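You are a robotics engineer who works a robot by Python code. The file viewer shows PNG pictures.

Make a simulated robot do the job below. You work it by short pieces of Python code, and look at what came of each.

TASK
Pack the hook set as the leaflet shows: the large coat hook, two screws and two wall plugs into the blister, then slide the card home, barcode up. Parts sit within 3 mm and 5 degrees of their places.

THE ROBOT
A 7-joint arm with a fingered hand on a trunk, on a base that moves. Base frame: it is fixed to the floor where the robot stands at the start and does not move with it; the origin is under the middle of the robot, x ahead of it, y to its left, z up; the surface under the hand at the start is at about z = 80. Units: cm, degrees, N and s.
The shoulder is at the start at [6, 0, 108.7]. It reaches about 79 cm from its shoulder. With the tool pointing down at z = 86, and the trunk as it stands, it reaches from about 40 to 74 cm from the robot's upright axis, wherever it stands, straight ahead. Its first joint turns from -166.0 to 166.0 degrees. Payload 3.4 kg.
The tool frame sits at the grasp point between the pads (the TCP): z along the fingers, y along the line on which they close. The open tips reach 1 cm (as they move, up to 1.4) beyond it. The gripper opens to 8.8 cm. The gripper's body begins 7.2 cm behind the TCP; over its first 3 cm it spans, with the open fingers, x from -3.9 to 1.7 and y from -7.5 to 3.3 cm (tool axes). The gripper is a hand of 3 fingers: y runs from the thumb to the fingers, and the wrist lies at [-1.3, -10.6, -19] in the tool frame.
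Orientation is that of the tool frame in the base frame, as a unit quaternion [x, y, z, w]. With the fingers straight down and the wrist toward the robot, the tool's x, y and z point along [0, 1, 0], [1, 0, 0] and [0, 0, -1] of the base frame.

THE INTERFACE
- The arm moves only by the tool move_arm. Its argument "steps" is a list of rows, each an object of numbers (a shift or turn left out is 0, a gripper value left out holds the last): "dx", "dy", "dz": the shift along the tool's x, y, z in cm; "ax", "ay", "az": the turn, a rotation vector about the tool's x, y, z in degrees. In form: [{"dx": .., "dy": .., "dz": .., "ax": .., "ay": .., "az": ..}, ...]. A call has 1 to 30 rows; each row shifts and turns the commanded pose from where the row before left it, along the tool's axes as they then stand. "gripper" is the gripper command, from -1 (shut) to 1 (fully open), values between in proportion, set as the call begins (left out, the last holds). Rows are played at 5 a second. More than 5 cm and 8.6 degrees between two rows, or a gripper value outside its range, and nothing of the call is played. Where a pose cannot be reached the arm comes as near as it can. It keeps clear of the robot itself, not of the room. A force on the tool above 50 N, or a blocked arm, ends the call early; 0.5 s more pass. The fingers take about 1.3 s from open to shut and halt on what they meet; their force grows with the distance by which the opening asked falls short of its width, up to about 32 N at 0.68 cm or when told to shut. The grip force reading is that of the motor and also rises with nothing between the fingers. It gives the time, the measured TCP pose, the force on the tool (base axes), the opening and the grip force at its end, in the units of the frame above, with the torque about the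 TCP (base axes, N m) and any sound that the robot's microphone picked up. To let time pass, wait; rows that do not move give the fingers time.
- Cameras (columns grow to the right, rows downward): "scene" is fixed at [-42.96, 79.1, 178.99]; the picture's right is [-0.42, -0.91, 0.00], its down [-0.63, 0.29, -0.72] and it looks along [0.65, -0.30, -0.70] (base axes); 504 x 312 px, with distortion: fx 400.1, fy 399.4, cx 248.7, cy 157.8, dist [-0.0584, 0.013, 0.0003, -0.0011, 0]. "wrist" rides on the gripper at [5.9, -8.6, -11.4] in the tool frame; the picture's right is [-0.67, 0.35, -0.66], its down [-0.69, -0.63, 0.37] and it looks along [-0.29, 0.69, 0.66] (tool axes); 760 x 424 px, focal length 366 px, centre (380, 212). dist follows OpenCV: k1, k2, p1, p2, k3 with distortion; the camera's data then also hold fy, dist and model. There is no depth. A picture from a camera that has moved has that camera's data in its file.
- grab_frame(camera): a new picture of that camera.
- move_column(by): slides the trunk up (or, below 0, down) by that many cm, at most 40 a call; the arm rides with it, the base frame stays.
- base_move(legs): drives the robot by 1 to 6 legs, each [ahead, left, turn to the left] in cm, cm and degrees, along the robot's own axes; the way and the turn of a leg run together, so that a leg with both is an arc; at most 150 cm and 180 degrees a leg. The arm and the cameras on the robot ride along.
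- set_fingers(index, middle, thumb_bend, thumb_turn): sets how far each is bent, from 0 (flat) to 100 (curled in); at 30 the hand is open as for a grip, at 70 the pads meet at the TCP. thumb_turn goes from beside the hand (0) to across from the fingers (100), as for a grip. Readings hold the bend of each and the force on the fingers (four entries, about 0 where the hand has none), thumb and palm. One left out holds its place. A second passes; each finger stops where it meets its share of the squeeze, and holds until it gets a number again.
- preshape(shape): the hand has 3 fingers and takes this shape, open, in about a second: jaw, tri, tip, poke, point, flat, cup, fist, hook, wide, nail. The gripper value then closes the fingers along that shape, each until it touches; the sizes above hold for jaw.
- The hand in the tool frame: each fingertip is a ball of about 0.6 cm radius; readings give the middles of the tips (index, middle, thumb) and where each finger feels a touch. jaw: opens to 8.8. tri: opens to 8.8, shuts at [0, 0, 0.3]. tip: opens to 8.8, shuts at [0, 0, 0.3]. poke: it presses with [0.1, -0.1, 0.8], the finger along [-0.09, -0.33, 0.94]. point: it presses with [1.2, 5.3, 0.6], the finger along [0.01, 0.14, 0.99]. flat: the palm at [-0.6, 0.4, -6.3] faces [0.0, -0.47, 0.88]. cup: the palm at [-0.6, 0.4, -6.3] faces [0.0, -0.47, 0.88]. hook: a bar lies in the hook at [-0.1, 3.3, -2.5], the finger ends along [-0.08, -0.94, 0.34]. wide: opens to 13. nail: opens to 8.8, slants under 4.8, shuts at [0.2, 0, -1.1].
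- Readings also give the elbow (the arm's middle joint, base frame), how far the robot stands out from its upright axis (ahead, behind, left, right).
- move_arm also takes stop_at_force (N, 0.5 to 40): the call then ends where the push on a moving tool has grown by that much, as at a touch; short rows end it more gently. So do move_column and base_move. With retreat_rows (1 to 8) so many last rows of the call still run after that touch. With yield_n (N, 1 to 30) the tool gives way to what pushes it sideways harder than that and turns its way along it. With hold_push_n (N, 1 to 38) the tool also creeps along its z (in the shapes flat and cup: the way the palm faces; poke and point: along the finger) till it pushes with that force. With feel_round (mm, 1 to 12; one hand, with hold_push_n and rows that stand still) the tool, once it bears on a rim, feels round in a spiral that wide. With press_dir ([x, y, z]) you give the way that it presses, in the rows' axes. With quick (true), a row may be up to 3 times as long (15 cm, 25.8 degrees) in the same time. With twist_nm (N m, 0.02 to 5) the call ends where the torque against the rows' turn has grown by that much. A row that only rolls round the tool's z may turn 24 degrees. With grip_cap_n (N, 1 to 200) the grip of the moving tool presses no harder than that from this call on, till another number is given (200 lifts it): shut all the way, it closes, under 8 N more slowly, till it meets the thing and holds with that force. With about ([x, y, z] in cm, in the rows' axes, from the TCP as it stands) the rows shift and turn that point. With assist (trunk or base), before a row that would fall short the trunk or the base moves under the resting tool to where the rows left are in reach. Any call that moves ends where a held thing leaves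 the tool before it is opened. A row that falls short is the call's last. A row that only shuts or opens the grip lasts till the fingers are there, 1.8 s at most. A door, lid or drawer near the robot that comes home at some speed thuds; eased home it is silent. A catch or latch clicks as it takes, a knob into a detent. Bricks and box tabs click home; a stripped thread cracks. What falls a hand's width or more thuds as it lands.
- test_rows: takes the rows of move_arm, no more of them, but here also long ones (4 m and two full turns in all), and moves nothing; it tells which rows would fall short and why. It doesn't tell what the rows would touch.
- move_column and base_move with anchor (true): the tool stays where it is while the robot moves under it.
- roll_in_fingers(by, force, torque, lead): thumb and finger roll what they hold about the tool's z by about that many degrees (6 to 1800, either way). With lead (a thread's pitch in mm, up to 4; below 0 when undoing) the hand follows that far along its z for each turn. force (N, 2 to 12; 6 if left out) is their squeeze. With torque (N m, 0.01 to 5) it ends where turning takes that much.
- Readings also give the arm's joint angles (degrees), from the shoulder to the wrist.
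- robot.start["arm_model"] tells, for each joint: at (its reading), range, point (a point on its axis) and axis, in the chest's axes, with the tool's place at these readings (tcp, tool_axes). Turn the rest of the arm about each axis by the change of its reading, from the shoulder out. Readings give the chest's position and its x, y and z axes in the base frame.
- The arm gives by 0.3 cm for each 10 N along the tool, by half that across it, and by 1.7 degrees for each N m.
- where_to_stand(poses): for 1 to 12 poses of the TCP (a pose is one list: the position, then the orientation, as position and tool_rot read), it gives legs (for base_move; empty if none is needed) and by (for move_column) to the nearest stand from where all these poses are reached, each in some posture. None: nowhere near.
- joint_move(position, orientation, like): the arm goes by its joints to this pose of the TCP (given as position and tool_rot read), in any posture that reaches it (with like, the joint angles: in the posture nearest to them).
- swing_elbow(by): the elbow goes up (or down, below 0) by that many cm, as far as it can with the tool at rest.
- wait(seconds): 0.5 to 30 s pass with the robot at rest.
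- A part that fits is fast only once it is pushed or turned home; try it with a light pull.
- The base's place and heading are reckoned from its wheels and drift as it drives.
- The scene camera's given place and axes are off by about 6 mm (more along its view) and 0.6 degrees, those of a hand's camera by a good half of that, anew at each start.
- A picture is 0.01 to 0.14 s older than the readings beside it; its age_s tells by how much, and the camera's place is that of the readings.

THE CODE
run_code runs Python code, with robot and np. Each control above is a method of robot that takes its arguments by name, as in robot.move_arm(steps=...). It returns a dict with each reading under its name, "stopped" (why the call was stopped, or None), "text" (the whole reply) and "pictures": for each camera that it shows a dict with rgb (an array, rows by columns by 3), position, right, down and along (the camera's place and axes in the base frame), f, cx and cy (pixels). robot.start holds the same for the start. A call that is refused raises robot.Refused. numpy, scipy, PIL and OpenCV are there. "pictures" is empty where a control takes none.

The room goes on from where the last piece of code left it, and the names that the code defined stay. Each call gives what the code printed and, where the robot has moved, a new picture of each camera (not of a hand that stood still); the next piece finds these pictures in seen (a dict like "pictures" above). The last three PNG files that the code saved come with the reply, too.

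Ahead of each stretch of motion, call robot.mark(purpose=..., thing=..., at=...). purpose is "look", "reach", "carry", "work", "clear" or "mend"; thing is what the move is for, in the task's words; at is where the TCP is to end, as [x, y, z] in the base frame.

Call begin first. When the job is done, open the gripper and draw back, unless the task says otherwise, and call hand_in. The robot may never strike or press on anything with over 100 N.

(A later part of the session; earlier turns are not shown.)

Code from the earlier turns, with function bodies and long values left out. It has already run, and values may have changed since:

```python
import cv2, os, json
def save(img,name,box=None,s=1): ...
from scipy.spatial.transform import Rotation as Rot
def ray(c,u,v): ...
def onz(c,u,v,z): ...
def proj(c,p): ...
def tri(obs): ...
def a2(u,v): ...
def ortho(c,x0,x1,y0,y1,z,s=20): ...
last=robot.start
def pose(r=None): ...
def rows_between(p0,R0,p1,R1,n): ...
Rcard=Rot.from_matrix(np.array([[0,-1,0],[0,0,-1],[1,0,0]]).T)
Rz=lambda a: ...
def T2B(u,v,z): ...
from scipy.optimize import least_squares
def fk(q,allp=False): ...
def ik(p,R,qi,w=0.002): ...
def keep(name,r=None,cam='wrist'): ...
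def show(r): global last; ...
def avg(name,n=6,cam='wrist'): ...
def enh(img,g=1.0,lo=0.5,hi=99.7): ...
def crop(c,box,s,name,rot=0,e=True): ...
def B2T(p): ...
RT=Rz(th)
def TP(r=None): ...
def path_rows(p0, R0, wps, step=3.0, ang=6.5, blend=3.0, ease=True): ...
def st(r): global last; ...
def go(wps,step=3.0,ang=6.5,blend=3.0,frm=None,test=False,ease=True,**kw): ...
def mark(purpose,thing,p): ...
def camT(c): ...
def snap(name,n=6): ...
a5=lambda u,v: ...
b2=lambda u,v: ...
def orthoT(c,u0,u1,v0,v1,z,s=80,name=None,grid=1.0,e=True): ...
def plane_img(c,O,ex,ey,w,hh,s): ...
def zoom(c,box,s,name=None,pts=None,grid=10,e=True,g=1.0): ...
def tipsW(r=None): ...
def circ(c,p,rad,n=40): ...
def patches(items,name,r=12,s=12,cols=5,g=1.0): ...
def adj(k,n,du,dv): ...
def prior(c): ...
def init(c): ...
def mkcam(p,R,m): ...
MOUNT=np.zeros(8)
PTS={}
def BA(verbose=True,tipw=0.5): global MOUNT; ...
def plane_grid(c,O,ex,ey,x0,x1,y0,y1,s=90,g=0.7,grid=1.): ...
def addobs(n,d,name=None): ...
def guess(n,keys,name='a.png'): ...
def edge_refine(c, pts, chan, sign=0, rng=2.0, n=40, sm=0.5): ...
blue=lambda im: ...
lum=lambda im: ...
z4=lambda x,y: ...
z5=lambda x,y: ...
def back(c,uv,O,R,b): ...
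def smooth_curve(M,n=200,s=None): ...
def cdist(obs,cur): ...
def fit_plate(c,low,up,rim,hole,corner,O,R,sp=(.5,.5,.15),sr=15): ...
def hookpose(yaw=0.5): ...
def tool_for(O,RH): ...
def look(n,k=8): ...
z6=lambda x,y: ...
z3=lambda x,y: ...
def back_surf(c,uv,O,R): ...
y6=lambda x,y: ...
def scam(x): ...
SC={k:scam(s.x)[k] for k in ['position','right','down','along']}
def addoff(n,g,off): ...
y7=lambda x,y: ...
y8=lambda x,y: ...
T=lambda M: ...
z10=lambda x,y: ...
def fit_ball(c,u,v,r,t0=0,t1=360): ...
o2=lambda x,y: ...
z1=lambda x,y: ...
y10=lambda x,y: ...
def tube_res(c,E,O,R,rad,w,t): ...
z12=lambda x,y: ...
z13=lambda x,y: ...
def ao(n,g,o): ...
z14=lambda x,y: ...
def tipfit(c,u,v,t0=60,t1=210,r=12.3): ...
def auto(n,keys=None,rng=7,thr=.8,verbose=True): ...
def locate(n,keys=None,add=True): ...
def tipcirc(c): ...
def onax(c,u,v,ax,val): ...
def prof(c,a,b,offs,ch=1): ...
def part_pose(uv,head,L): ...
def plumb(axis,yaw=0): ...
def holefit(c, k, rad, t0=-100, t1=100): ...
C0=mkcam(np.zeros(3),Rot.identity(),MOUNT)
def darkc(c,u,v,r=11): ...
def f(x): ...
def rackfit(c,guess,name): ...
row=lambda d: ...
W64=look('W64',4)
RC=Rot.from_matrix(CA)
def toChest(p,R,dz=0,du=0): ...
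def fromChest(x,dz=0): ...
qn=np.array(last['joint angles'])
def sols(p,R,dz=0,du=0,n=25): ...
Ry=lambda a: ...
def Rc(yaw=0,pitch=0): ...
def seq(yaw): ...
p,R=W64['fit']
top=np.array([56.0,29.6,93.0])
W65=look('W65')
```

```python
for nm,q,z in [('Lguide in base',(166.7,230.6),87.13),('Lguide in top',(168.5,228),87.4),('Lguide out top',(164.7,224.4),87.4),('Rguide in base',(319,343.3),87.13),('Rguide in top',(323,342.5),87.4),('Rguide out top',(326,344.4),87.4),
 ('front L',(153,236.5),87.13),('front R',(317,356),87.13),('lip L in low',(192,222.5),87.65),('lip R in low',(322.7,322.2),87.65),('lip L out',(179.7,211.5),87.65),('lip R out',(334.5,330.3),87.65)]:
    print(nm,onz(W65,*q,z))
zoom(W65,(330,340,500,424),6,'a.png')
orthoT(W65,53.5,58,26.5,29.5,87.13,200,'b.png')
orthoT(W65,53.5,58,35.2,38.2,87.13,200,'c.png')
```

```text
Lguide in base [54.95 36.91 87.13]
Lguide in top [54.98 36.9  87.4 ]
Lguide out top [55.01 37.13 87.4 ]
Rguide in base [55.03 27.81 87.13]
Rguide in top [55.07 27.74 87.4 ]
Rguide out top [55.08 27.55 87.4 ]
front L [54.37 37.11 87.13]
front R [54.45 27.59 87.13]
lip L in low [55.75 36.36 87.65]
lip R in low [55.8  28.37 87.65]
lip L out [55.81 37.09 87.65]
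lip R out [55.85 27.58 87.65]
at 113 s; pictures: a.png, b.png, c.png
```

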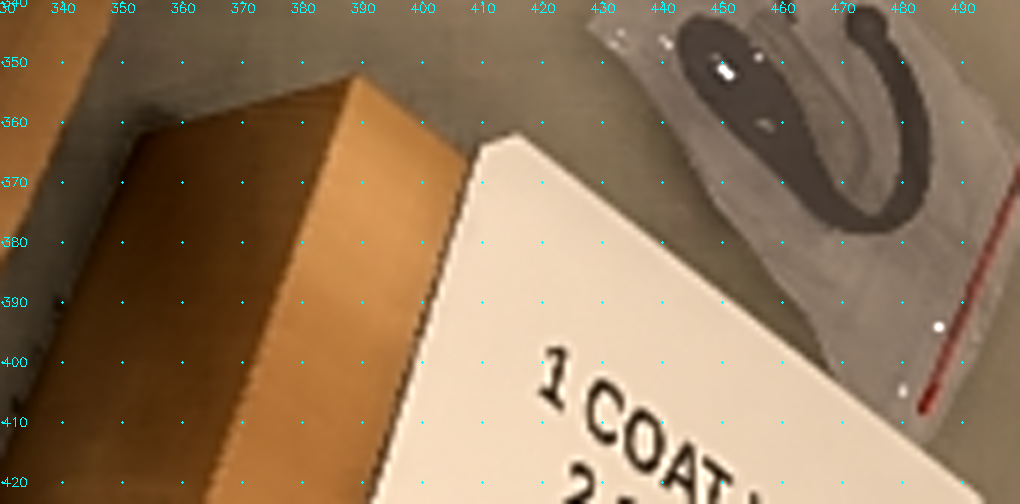

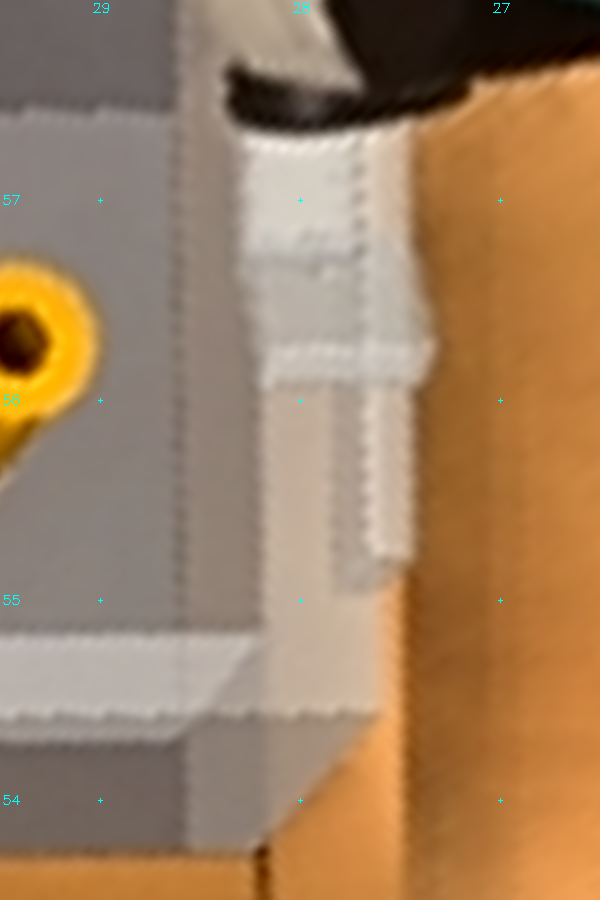

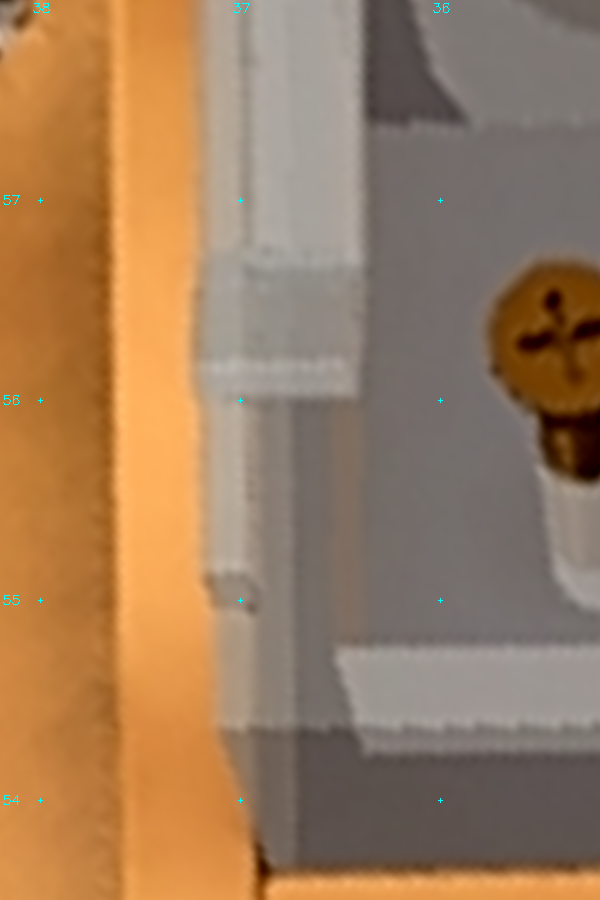

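```python
YAW=12
Rg=Rc(YAW,8)
p,R=W65['fit']
qn=np.array(last['joint angles'])
qg,_=ik(*toChest([40.8,15.5,88],Rg),np.array([38,32,-5,127,104,38,32.]),w=.001)
Rm=RT.inv()*RC*fk((qn+qg)/2)[1]
pre=np.array([41.0,15.5,86.3])
wps=[(np.array([47.5,22,93.]),Rm),(np.array([40.6,15.5,89.5]),Rg),(pre,Rg)]
rows=path_rows(p,R,wps,3.0,8.0,3.0);print(len(rows),np.round(qg),max(np.linalg.norm([r['ax'],r['ay'],r['az']]) for r in rows))
print(robot.test_rows(steps=rows)['text'])
```

```text
24 [ 38.  34.  -5. 123.  99.  39.  36.] 7.718780344924141
every row is in reach
fingertips at the last pose, as now bent (base frame): [[34.5, 27.3, 85.6], [30.5, 26.0, 87.4], [34.6, 27.4, 87.5]]
at 113 s; pictures: scene, wrist
```

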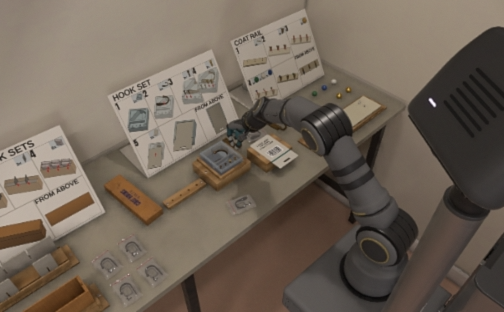

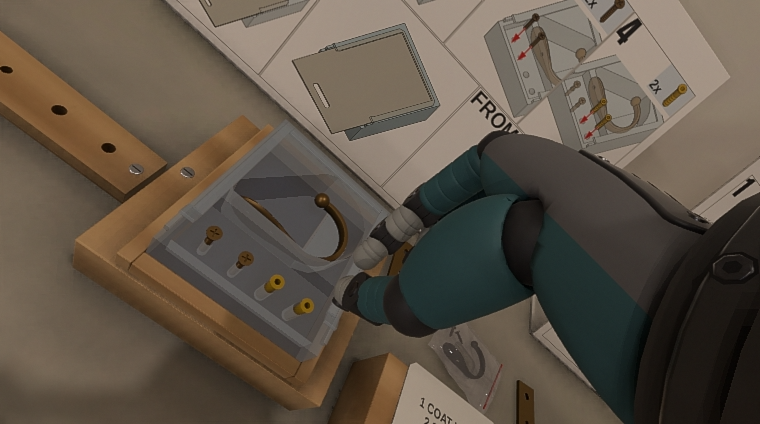

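```python
mark('reach','card',np.array([46.4,16,84.85]))
r=robot.preshape(shape='jaw');st(r)
r=go(wps,step=3.0,ang=8.0,blend=3.0,frm=(p,R),gripper=-0.52,grip_cap_n=12)
W66=look('W66');locate('W66',add=False)
print(np.degrees((W66['fit'][1]*Rg.inv()).as_rotvec()))
S3=camT(avg('S3',12,'scene'));S3.update(SC)
zoom(S3,(240,100,360,210),8,'a.png')
```

```text
T [55.96 29.63 92.82] rot [ 5.13 -0.8   0.04] F [0.28 0.86 0.2 ] tq [ 0.03 -0.04  0.03] gap 8.05 grip 0.1 ff [0.1, 0.0, 0.0, 0.0, 0.0, 0.0] stopped None t 113.7
  q [-5.8, 40.6, -21.4, 86.8, 56.6, 26.4, -50.7] tips [[0.42, 4.48, 0.41], [-0.87, 4.17, 0.36], [0.06, -4.74, 0.21]] chest [-16.92, 31.56, 108.72]
T [40.89 15.35 86.5 ] rot [ 112.78   13.46 -129.32] F [-0.36  0.85  0.3 ] tq [-0.03 -0.01 -0.01] gap 1.97 grip 0.0 ff [0.0, 0.0, 0.0, 0.0, 0.0, 0.0] stopped None t 119.2
  q [19.3, 40.2, -23.7, 121.5, 107.1, 49.0, 36.8] tips [[0.44, 1.6, 0.44], [-0.88, 1.57, 0.25], [0.04, -1.69, 0.33]] chest [-16.93, 31.52, 108.72]
   ["joints allow a turn about the tool's z of: [160.0, -40.0]"]
W66 [40.98 15.33 86.5 ] [ 112.72   13.3  -129.48]
W66 fit [40.98 15.33 86.5 ] [ 112.72   13.3  -129.48] corr [0. 0. 0. 0. 0. 0.] {}
[-0.11 -0.09 -0.18]
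at 119 s; pictures: scene, wrist, a.png
```

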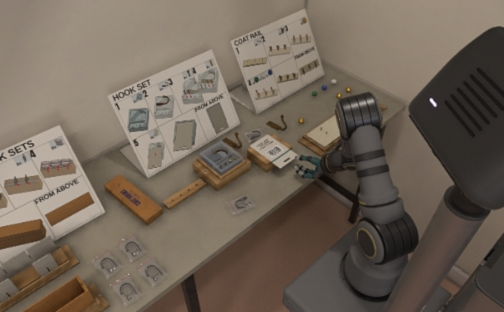

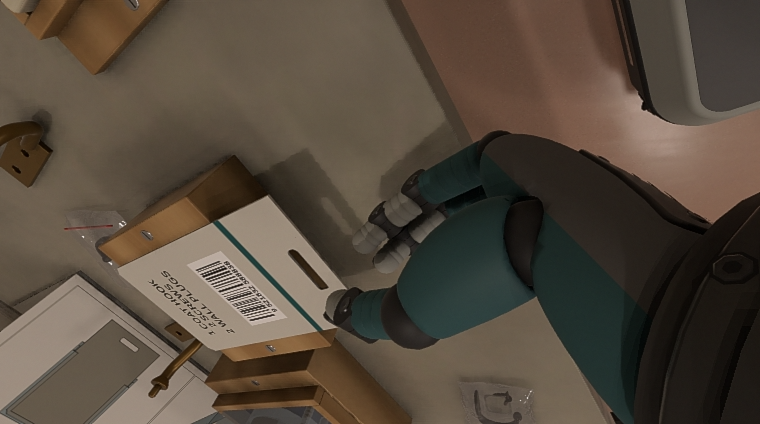

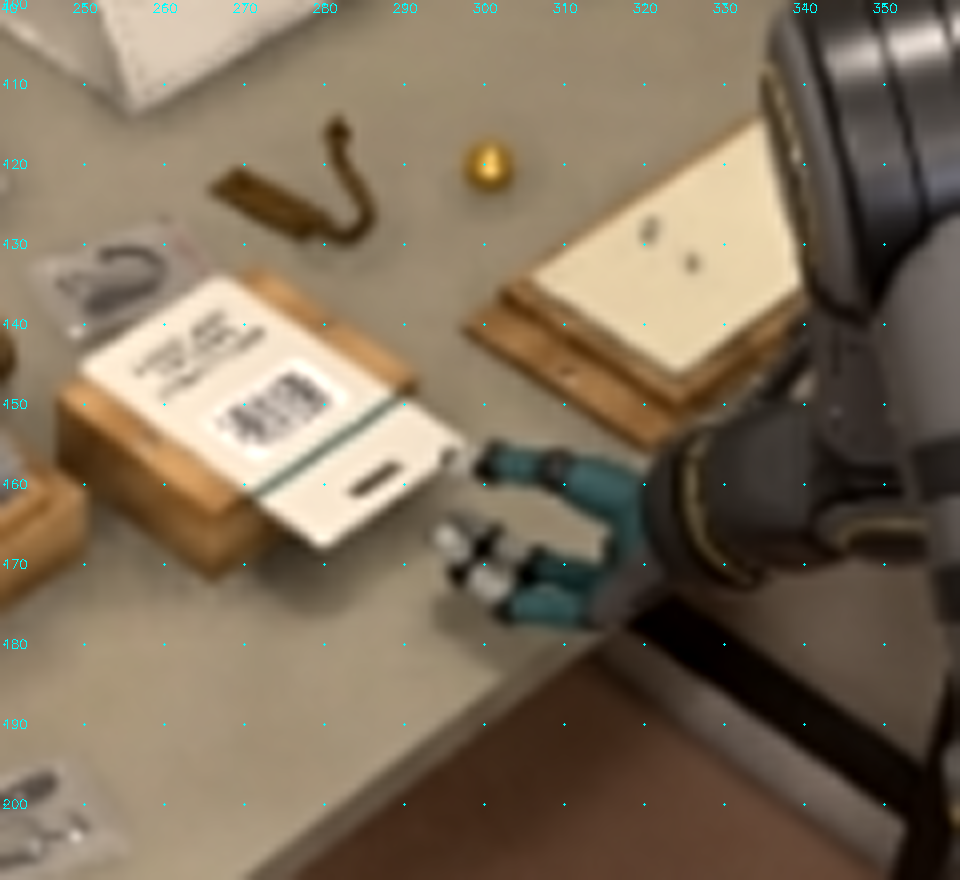

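```python
zoom(W66,(90,140,350,400),4,'a.png',grid=20)
orthoT(W66,42,61,8,24,84.85,55,'b.png')
```

```text
at 119 s; pictures: a.png, b.png
```

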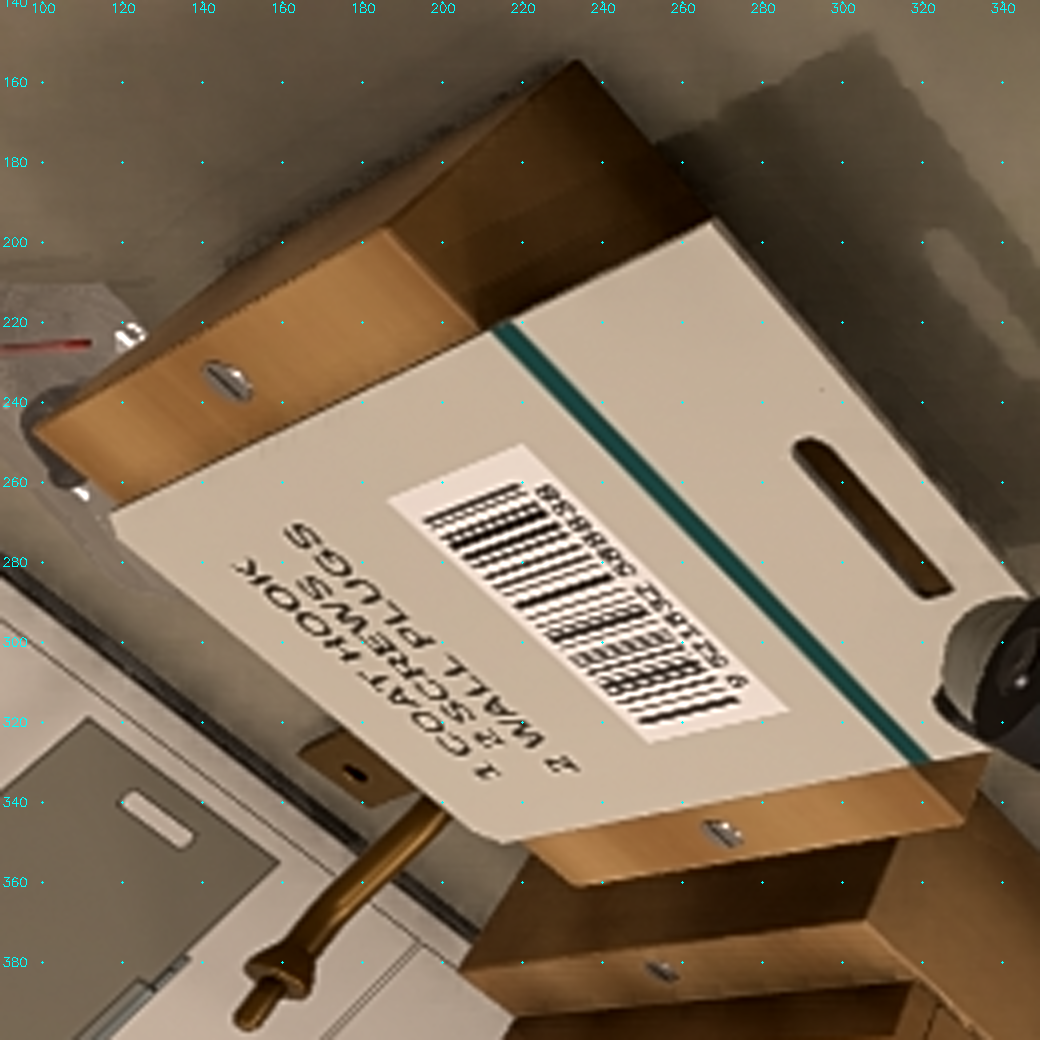

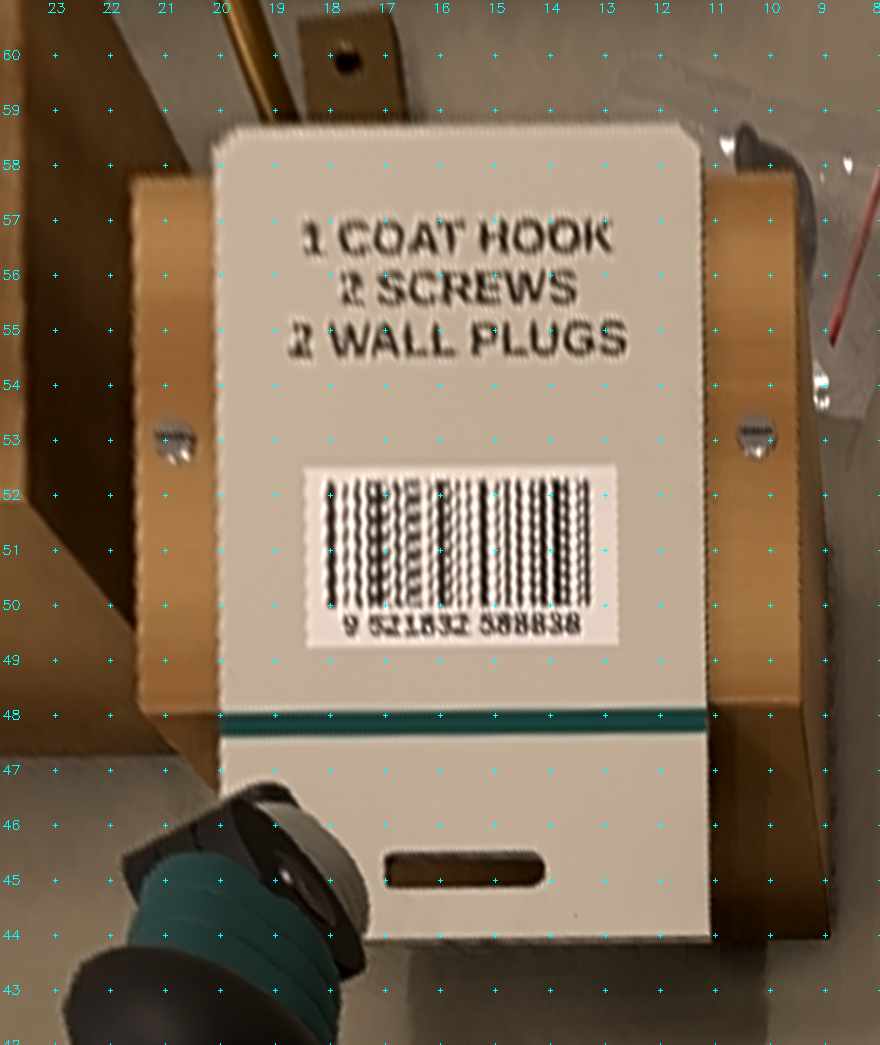

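```python
p,R=W66['fit']
PC=np.array([.04,-.05,.33])
Gc=np.array([46.6,15.57,84.83])-Rg.apply(PC);print(Gc)
mark('reach','card',Gc)
r=go([(np.array([42.0,15.4,Gc[2]]),Rg),(Gc,Rg)],step=1.0,blend=1.0,frm=(p,R),stop_at_force=4)
W67=look('W67')
print(np.degrees((W67['fit'][1]*Rg.inv()).as_rotvec()))
orthoT(W67,42,61,8,24,84.85,55,'b.png')
zoom(W67,(130,140,430,400),3,'a.png',grid=20)
S4=camT(avg('S4',12,'scene'));S4.update(SC)
zoom(S4,(240,110,340,200),9,'c.png')
```

```text
[46.27 15.54 84.83]
T [46.33 15.65 84.87] rot [ 112.6    13.36 -129.52] F [ 0.05  0.82 -0.1 ] tq [-0.05 -0.03  0.  ] gap 1.97 grip 0.1 ff [0.1, 0.0, 0.0, 0.0, 0.1, 0.1] stopped None t 122.1
  q [17.8, 47.0, -20.0, 110.6, 108.6, 44.7, 42.2] tips [[0.44, 1.6, 0.44], [-0.88, 1.57, 0.25], [0.04, -1.69, 0.33]] chest [-16.92, 31.53, 108.72]
   ["joints allow a turn about the tool's z of: [150.0, -40.0]"]
W67 [46.32 15.55 84.87] [ 112.53   13.25 -129.54]
[-0.21  0.02 -0.13]
at 122 s; pictures: scene, wrist, b.png, a.png, c.png
```

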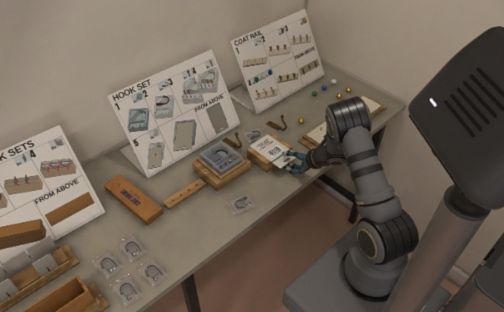

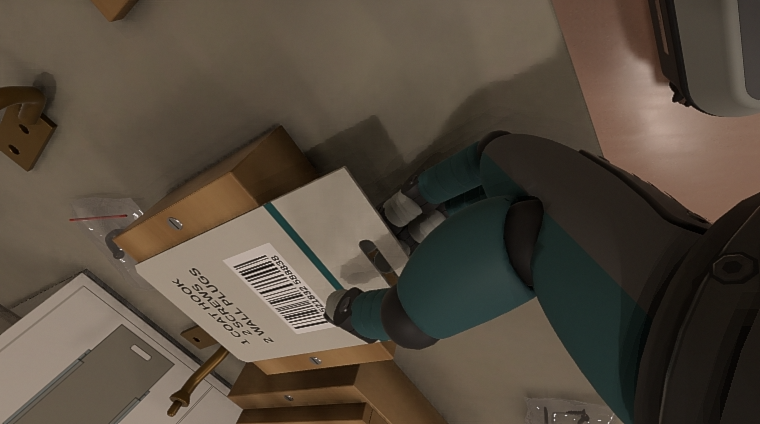

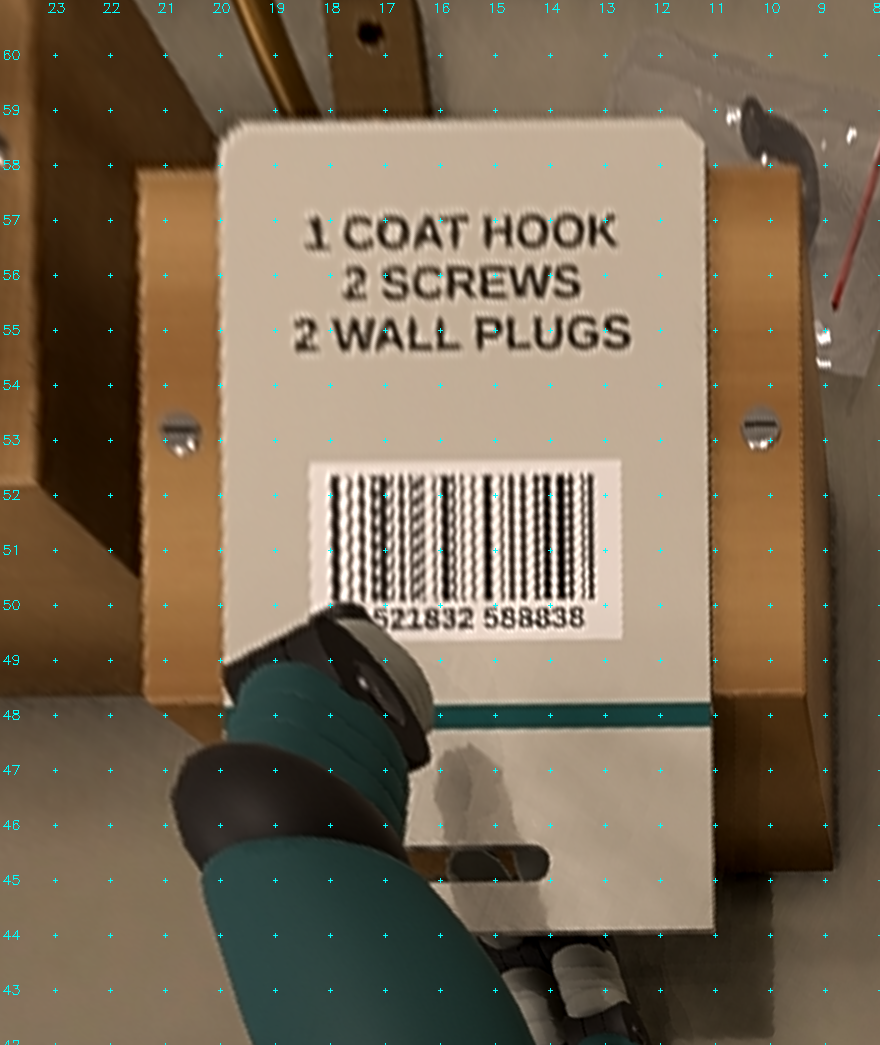

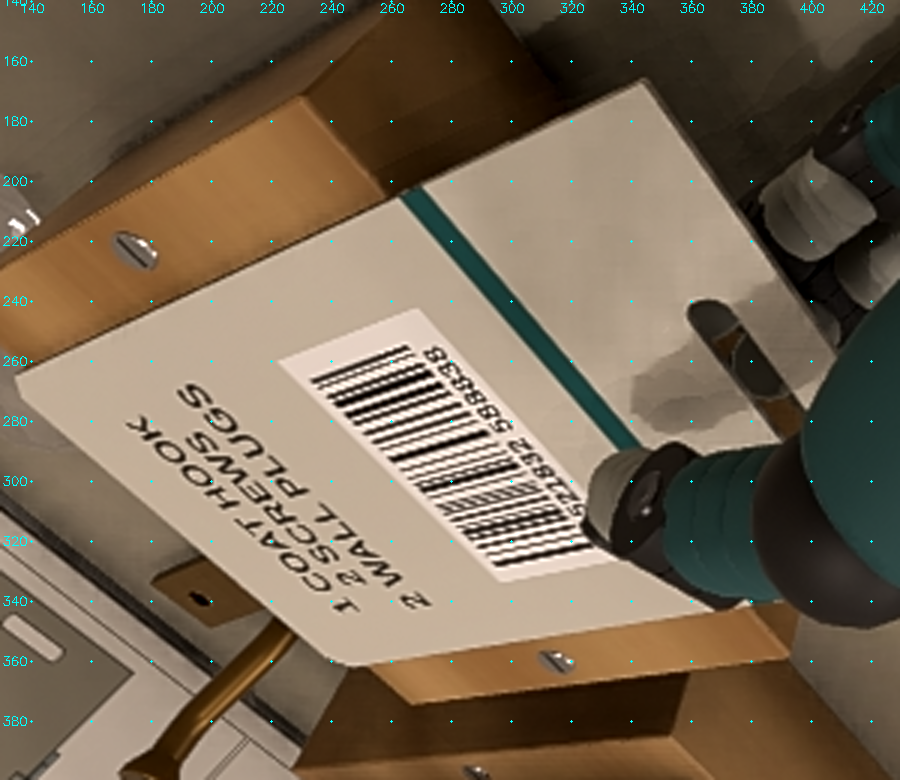

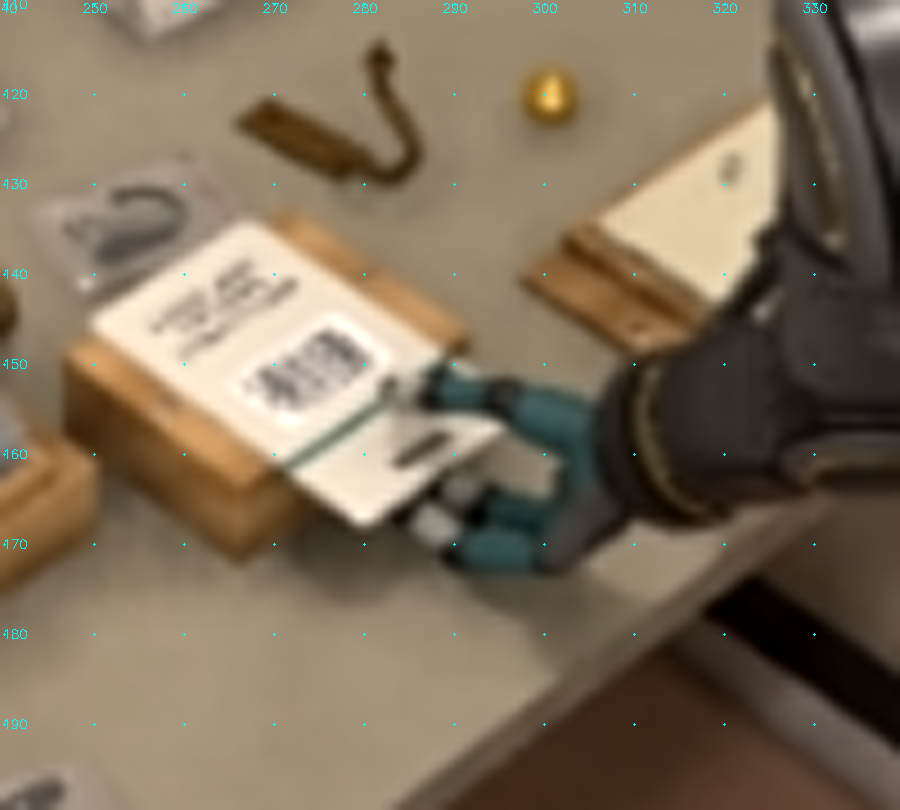

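```python
r=robot.move_arm(steps=[{},{},{}],gripper=-1,grip_cap_n=14);st(r)
W68=look('W68')
orthoT(W68,42,61,8,24,84.85,55,'b.png')
```

```text
T [46.32 15.63 84.88] rot [ 112.52   13.26 -129.59] F [ 0.83 -0.37 -0.4 ] tq [ 0.04 -0.04 -0.01] gap 0.0 grip 13.8 ff [8.8, 4.4, 0.0, 0.0, 13.3, 0.0] stopped None t 123.6
  q [17.8, 47.0, -20.0, 110.6, 108.6, 44.7, 42.2] tips [[0.71, 0.19, 0.26], [-0.91, 0.42, 0.36], [0.01, -0.6, 0.14]] chest [-16.93, 31.53, 108.72]
   ['mean force: [-0.13, 0.0, 0.05]', 'touch: [[0.67, -0.09, 0.31], [-0.98, -0.04, 0.18], [0.14, -0.22, 0.32]]', "joints allow a turn about the tool's z of: [150.0, -40.0]"]
W68 [46.31 15.53 84.87] [ 112.52   13.18 -129.57]
at 124 s; pictures: scene, wrist, b.png
```

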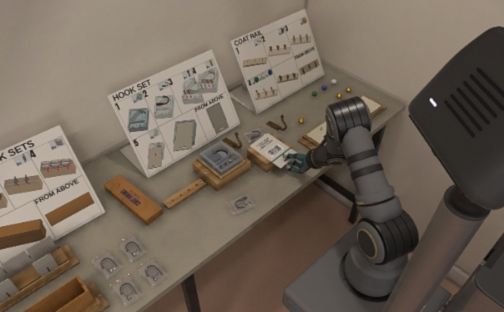

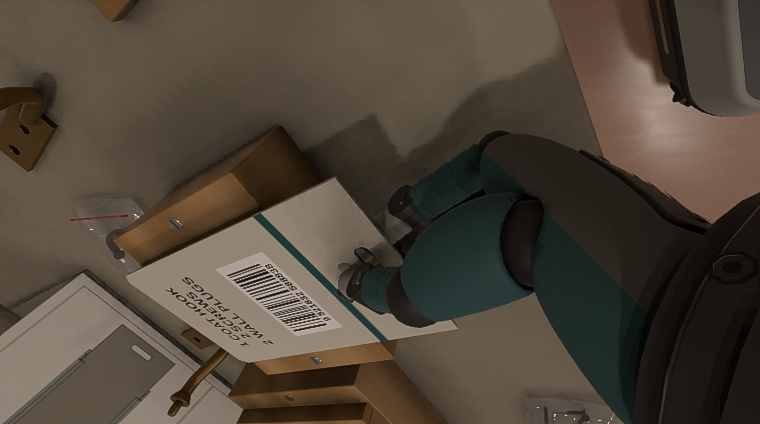

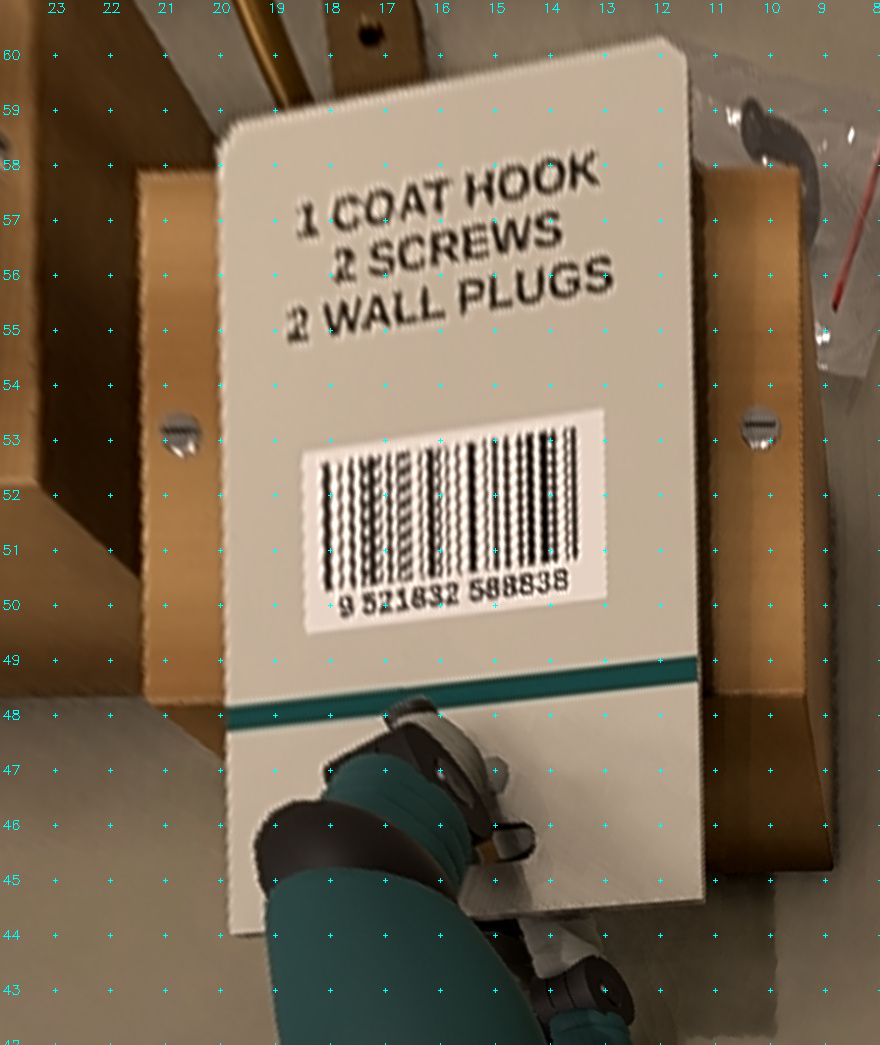

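```python
from scipy.ndimage import map_coordinates,gaussian_filter
def gray(c): return np.asarray(c['rgb'],np.float32).mean(2)
def edgepts(c,A,B,n=30,rng=2.5):
    # sub-pixel edge points between two 3D points
    g=gaussian_filter(np.asarray(c['rgb'],np.float32)[...,2],.6);P=proj(c,np.linspace(A,B,n));d=P[-1]-P[0];d/=np.linalg.norm(d);nn=np.array([-d[1],d[0]]);s=np.arange(-rng,rng+.01,.1);out=[]
    for q in P:
        pr=map_coordinates(g,[q[1]+s*nn[1],q[0]+s*nn[0]],order=3);gr=np.abs(np.gradient(pr));out.append(q+nn*s[gr.argmax()])
    return np.array(out)
Z0=84.85
E={}
for nm,A,B in [('L',(50,19.95),(58,20.03)),('R',(44.5,11.03),(58,11.17)),('F',(58.8,19.3),(58.86,11.9)),('N',(44.12,11.3),(44.08,14.5))]:
    e=edgepts(W67,np.r_[A,Z0],np.r_[B,Z0]);Q=np.array([onz(W67,*q,Z0) for q in e]);E[nm]=Q
    i,j=(0,1) if nm in 'LR' else (1,0);k=np.polyfit(Q[:,i],Q[:,j],1);print(nm,k,np.degrees(np.arctan(k[0])),np.std(Q[:,j]-np.polyval(k,Q[:,i])),np.polyval(k,58.8 if i==0 else 15.55))
```

```text
L [ 0.01 19.39] 0.6476872555086783 0.010412098426236882 20.052578823088584
R [ 0.01 10.5 ] 0.6889369615884368 0.011086420841658525 11.211982657881332
F [-0.01 58.93] -0.3925759099916331 0.006042234706443424 58.82529379288194
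N [-0.02 44.36] -1.1778989195602392 0.020471822349731224 44.037647564955854
at 124 s; pictures: none, as the robot has not moved
```

```python
CO=np.array([58.825,15.632,Z0]);CR=Rz(.67);CW=8.84;CL=14.79
aa,bb=np.meshgrid(np.arange(-14.6,-.15,.06),np.arange(-4.25,4.26,.06));AB=np.c_[aa.ravel(),bb.ravel(),0*aa.ravel()]
def handmask(c):
    im=np.asarray(c['rgb'],np.float32);m=np.zeros(im.shape[:2],np.uint8)
    if c['tips'][2][1]<-1.2: poly=[(318,300),(328,284),(395,280),(400,240),(500,190),(760,150),(760,424),(450,360),(380,348),(330,330)]
    else: poly=[(330,270),(338,250),(372,238),(400,250),(410,215),(500,190),(760,150),(760,424),(450,335),(385,322),(335,305)]
    cv2.fillPoly(m,[np.array(poly,np.int32)],1);return m>0
uv=proj(W67,CO+CR.apply(AB));m67=handmask(W67)
ok=~m67[np.round(uv[:,1]).astype(int),np.round(uv[:,0]).astype(int)]&(AB[:,0]>-11.6)
ABk=AB[ok];UVk=uv[ok]
def norm(c,sig):
    g=gray(c);return gaussian_filter(g,sig)
def cardfit(c,x0,verbose=True):
    # x = position (3) and rotvec (3, deg) of the card in the tool frame
    hm=handmask(c);x=np.array(x0,float)
    for sig in (3,1.5,.8):
        T=map_coordinates(norm(W67,sig),[UVk[:,1],UVk[:,0]],order=1);G=norm(c,sig)
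        inner=(np.abs(ABk[:,1])<4.25-.12*sig)&(ABk[:,0]<-.15-.3*sig)
        def uvs(x): return proj(C0,x[:3]+Rot.from_rotvec(np.radians(x[3:6])).apply(ABk))
        u=uvs(x);v=inner&(u[:,0]>2)&(u[:,0]<757)&(u[:,1]>2)&(u[:,1]<421)
        v[v]&=~hm[np.round(u[v,1]).astype(int),np.round(u[v,0]).astype(int)]
        v&=(np.arange(len(v))%3==0)
        Bm=np.c_[T[v],T[v]*ABk[v,0]/10,T[v]*ABk[v,1]/5,np.ones(v.sum())]
        def f(x):
            u=uvs(x)[v];I=map_coordinates(G,[u[:,1],u[:,0]],order=1,mode='nearest')
            return I-Bm@np.linalg.lstsq(Bm,I,rcond=None)[0]
        s=least_squares(f,x,loss='soft_l1',f_scale=5,diff_step=None,x_scale=[.1,.1,.1,.5,.5,.5]);x=s.x
    if verbose: print('rms',np.std(s.fun))
    return x
def toolpose(x): return x[:3],Rot.from_rotvec(np.radians(x[3:6]))
def cardworld(c,x,k=1.0,fit=None):
    p,R=fit or c['fit'];t,Rk=toolpose(x);t=C0['position']+(t-C0['position'])*k
    return p+R.apply(t),R*Rk
def outline(k=1.0):
    h=CW/2;return k*np.array([[-CL,-h,0],[-.45,-h,0],[0,-h+.45,0],[0,h-.45,0],[-.45,h,0],[-CL,h,0]])
p,R=W67['fit'];x67=np.r_[R.inv().apply(CO-p),np.degrees((R.inv()*CR).as_rotvec())]
x0=np.r_[R.inv().apply(CO+[0,0,.3]-p),np.degrees((R.inv()*Rot.from_rotvec([np.radians(-4),0,0])*CR).as_rotvec())]
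x68=cardfit(W68,x0)
o,Rw=cardworld(W68,x68);print(o,np.degrees(Rw.as_rotvec()))
tk,Rk=toolpose(x68)
zoom(W68,(110,160,480,380),3,'a.png',pts=proj(C0,tk+Rk.apply(outline())),grid=0)
n=Rk.apply([0,0,1.])
for nm,q in [('idx',[.67,-.09,.31]),('mid',[-.98,-.04,.18]),('th',[.14,-.22,.32])]: print(nm,Rk.inv().apply(np.array(q)-tk))
for q in W68['tips']: print(Rk.inv().apply(np.array(q)-tk))
print('cam height',(C0['position']-tk)@n)
```

```text
rms 3.943375417115966
[58.82 15.68 85.18] [-4.43  0.17  1.17]
idx [-12.07  -0.47  -0.35]
mid [-12.51   1.12  -0.22]
th [-12.14   0.04  -0.17]
[-12.15  -0.5   -0.63]
[-12.38   1.12  -0.7 ]
[-12.29   0.1    0.24]
cam height 8.983982585325549
at 124 s; pictures: a.png
```

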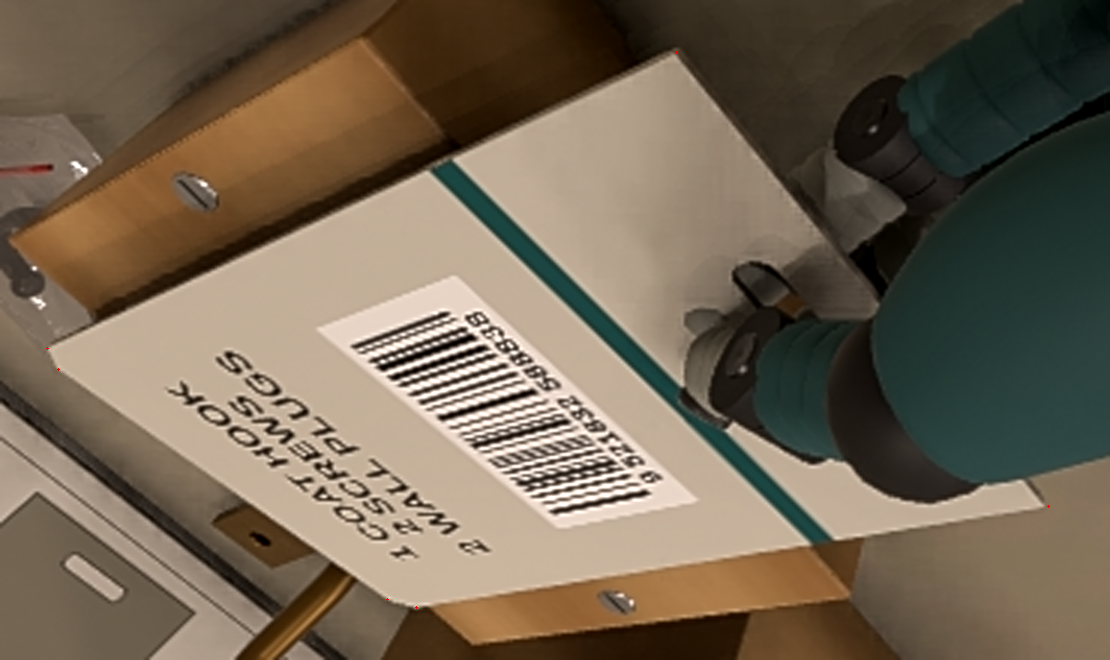

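```python
K=1.017
p,R=W68['fit']
tk,Rk=toolpose(x68)
Rl=Rz(.5)*Rk.inv()      # hand pose that holds the card level
print(np.degrees((Rl*R.inv()).as_rotvec()))
mark('carry','card',np.array([41.9,32.3,87.3]))
wps=[(p+[0,0,2.0],R),(np.array([44.5,18.0,89.3]),Rl)]
r=go(wps,step=1.5,ang=4,blend=1.5,frm=(p,R))
W69=look('W69')
x69=cardfit(W69,x68);print(x69-x68)
o,Rw=cardworld(W69,x69,K);print(o,np.degrees(Rw.as_rotvec()))
tk,Rk=toolpose(x69)
zoom(W69,(110,160,480,400),3,'a.png',pts=proj(C0,tk+Rk.apply(outline())),grid=0)
```

```text
[ 4.43 -0.15 -0.67]
T [44.46 18.07 89.18] rot [ 115.06   18.53 -130.88] F [-0.4  -0.92  0.1 ] tq [ 0.04  0.01 -0.03] gap 0.0 grip 13.9 ff [9.5, 4.3, 0.0, 0.1, 13.5, 0.0] stopped None t 125.1
  q [16.8, 36.3, -20.7, 119.0, 102.7, 45.8, 48.8] tips [[0.71, 0.19, 0.26], [-0.91, 0.42, 0.36], [0.14, -0.62, 0.15]] chest [-16.94, 31.53, 108.72]
   ['touch: [[0.67, -0.07, 0.33], [-0.88, 0.13, 0.16], [0.12, -0.22, 0.36]]', "joints allow a turn about the tool's z of: [160.0, -50.0]"]
W69 [46.62 17.7  93.05] [-49.87 -40.06 106.23]
rms 4.160657961135267
[ 0.03  0.32  0.05 -1.53  0.76  0.31]
[56.04 16.53 84.33] [ 55.97  36.59 -26.63]
at 125 s; pictures: scene, wrist, a.png
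```

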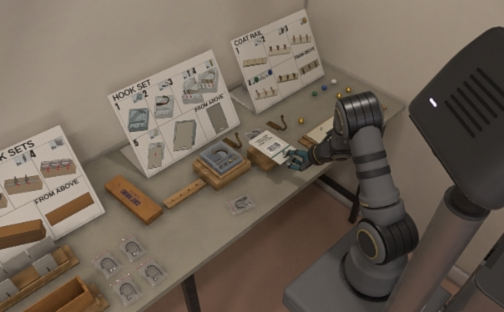

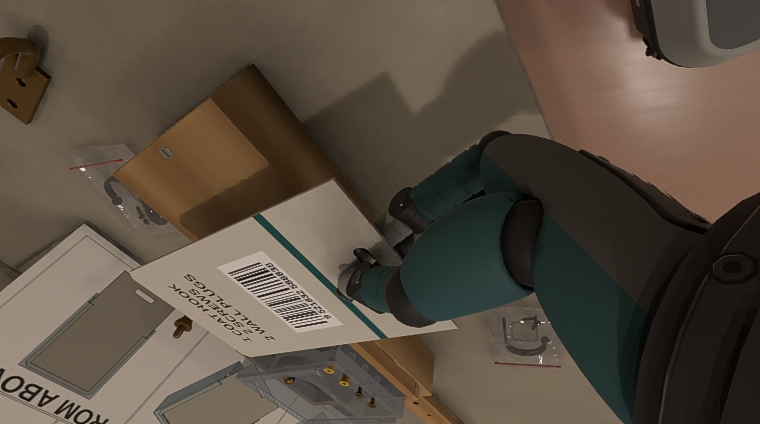

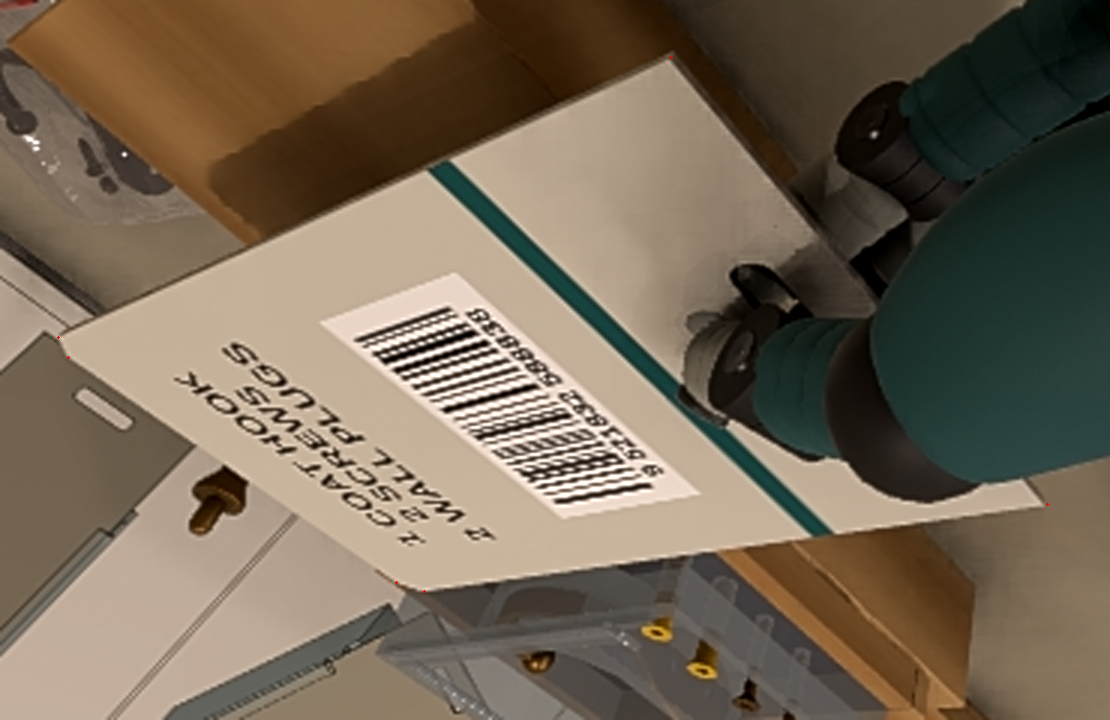

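```python
CARDR=CR
p,R=W68['fit']
CR=R.inv()*Rot.from_matrix(np.array([W68['right'],W68['down'],W68['along']]).T)*Rot.from_rotvec(np.radians(MOUNT[3:6])).inv()
print(CR.as_matrix().T)
c_=mkcam(np.zeros(3),Rot.identity(),MOUNT);print(c_['position']-C0['position'],c_['along']-C0['along'])
W69['prior']=prior(W69);W69['fit']=W69['prior'];W69.update(mkcam(*W69['fit'],MOUNT))
o,Rw=cardworld(W69,x69,K);print(W69['fit'][0],o,np.degrees(Rw.as_rotvec()))
tops=np.array([[56.47,35.38,86.8],[56.43,33.4,86.8],[56.48,31.39,86.8],[56.46,29.33,86.8]])
zoom(W69,(230,330,450,424),5,'a.png',pts=proj(W69,np.r_[tops,[PTS['nestscrew'],[54.45,27.59,87.13],[54.37,37.11,87.13]]]),grid=10)
```

```text
[[-0.67  0.35 -0.66]
 [-0.68 -0.63  0.36]
 [-0.29  0.69  0.66]]
[0. 0. 0.] [-0.  0.  0.]
[44.51 17.96 89.22] [57.39 18.19 89.1 ] [-0.66  1.32  1.06]
at 125 s; pictures: a.png
```

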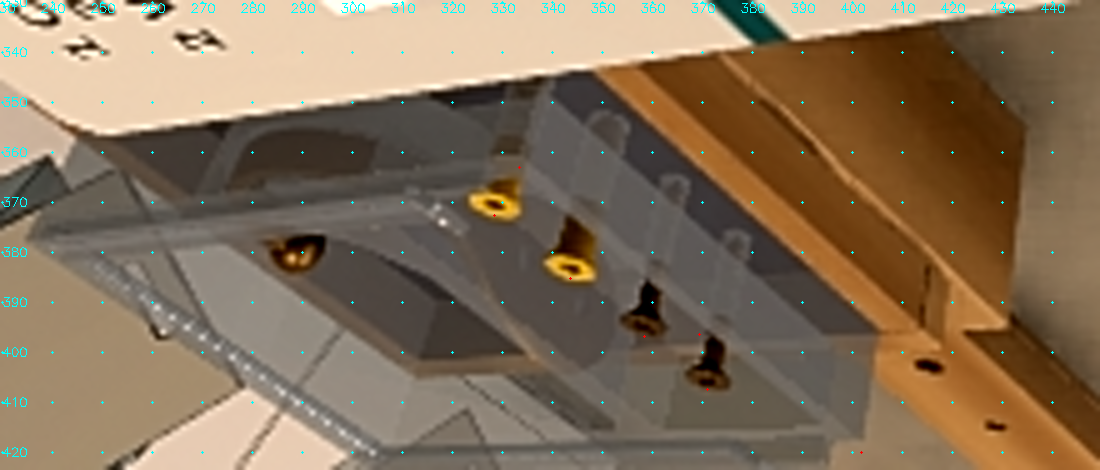

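```python
def handfor(x,o,yaw=.5,pitch=0,roll=0):
    t,Rk=toolpose(x);t=C0['position']+(t-C0['position'])*K
    Rw=Rz(yaw)*Ry(pitch)*Rot.from_rotvec([np.radians(roll),0,0]);R=Rw*Rk.inv()
    return np.array(o,float)-R.apply(t),R
p,R=W69['fit']
A=handfor(x69,[53.3,27,89.1]);B=handfor(x69,[53.3,32.2,87.8]);print(A[0],B[0])
go([A,B],step=2.2,ang=4,blend=2.5,frm=(p,R),test=True)
mark('carry','card',B[0])
r=go([A,B],step=2.2,ang=4,blend=2.5,frm=(p,R))
W70=look('W70')
x70=cardfit(W70,x69);print(x70-x69)
o,Rw=cardworld(W70,x70,K);print(o,np.degrees(Rw.as_rotvec()))
tk,Rk=toolpose(x70)
zoom(W70,(60,230,300,410),5,'a.png',pts=proj(W70,tops),grid=10)
```

```text
[40.41 26.89 88.92] [40.41 32.09 87.62]
8 every row is in reach
fingertips at the last pose, as now bent (base frame): [[29.2, 42.6, 87.5], [28.4, 44.0, 87.4], [28.9, 43.1, 88.3]]
T [40.28 32.44 87.84] rot [ 117.22   18.65 -130.46] F [0.03 0.1  0.  ] tq [0.02 0.02 0.01] gap 0.0 grip 13.9 ff [9.9, 4.1, 0.0, 0.0, 13.8, 0.0] stopped None t 127.9
  q [1.6, 28.0, -12.3, 141.9, 139.8, 42.4, 24.2] tips [[0.8, 0.14, 0.28], [-0.91, 0.42, 0.36], [0.19, -0.61, 0.19]] chest [-16.96, 31.55, 108.72]
   ['touch: [[0.7, -0.14, 0.33], [-0.87, 0.02, 0.35], [0.21, -0.2, 0.23]]', "joints allow a turn about the tool's z of: [220.0, -20.0]"]
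W70 [40.31 32.4  87.78] [ 117.08   18.65 -130.46]
rms 4.2799580794813
[ 0.55  0.03 -0.05  1.23  2.16 -1.16]
[53.25 31.9  87.81] [ 0.65  0.63 -2.01]
at 128 s; pictures: scene, wrist, a.png
```

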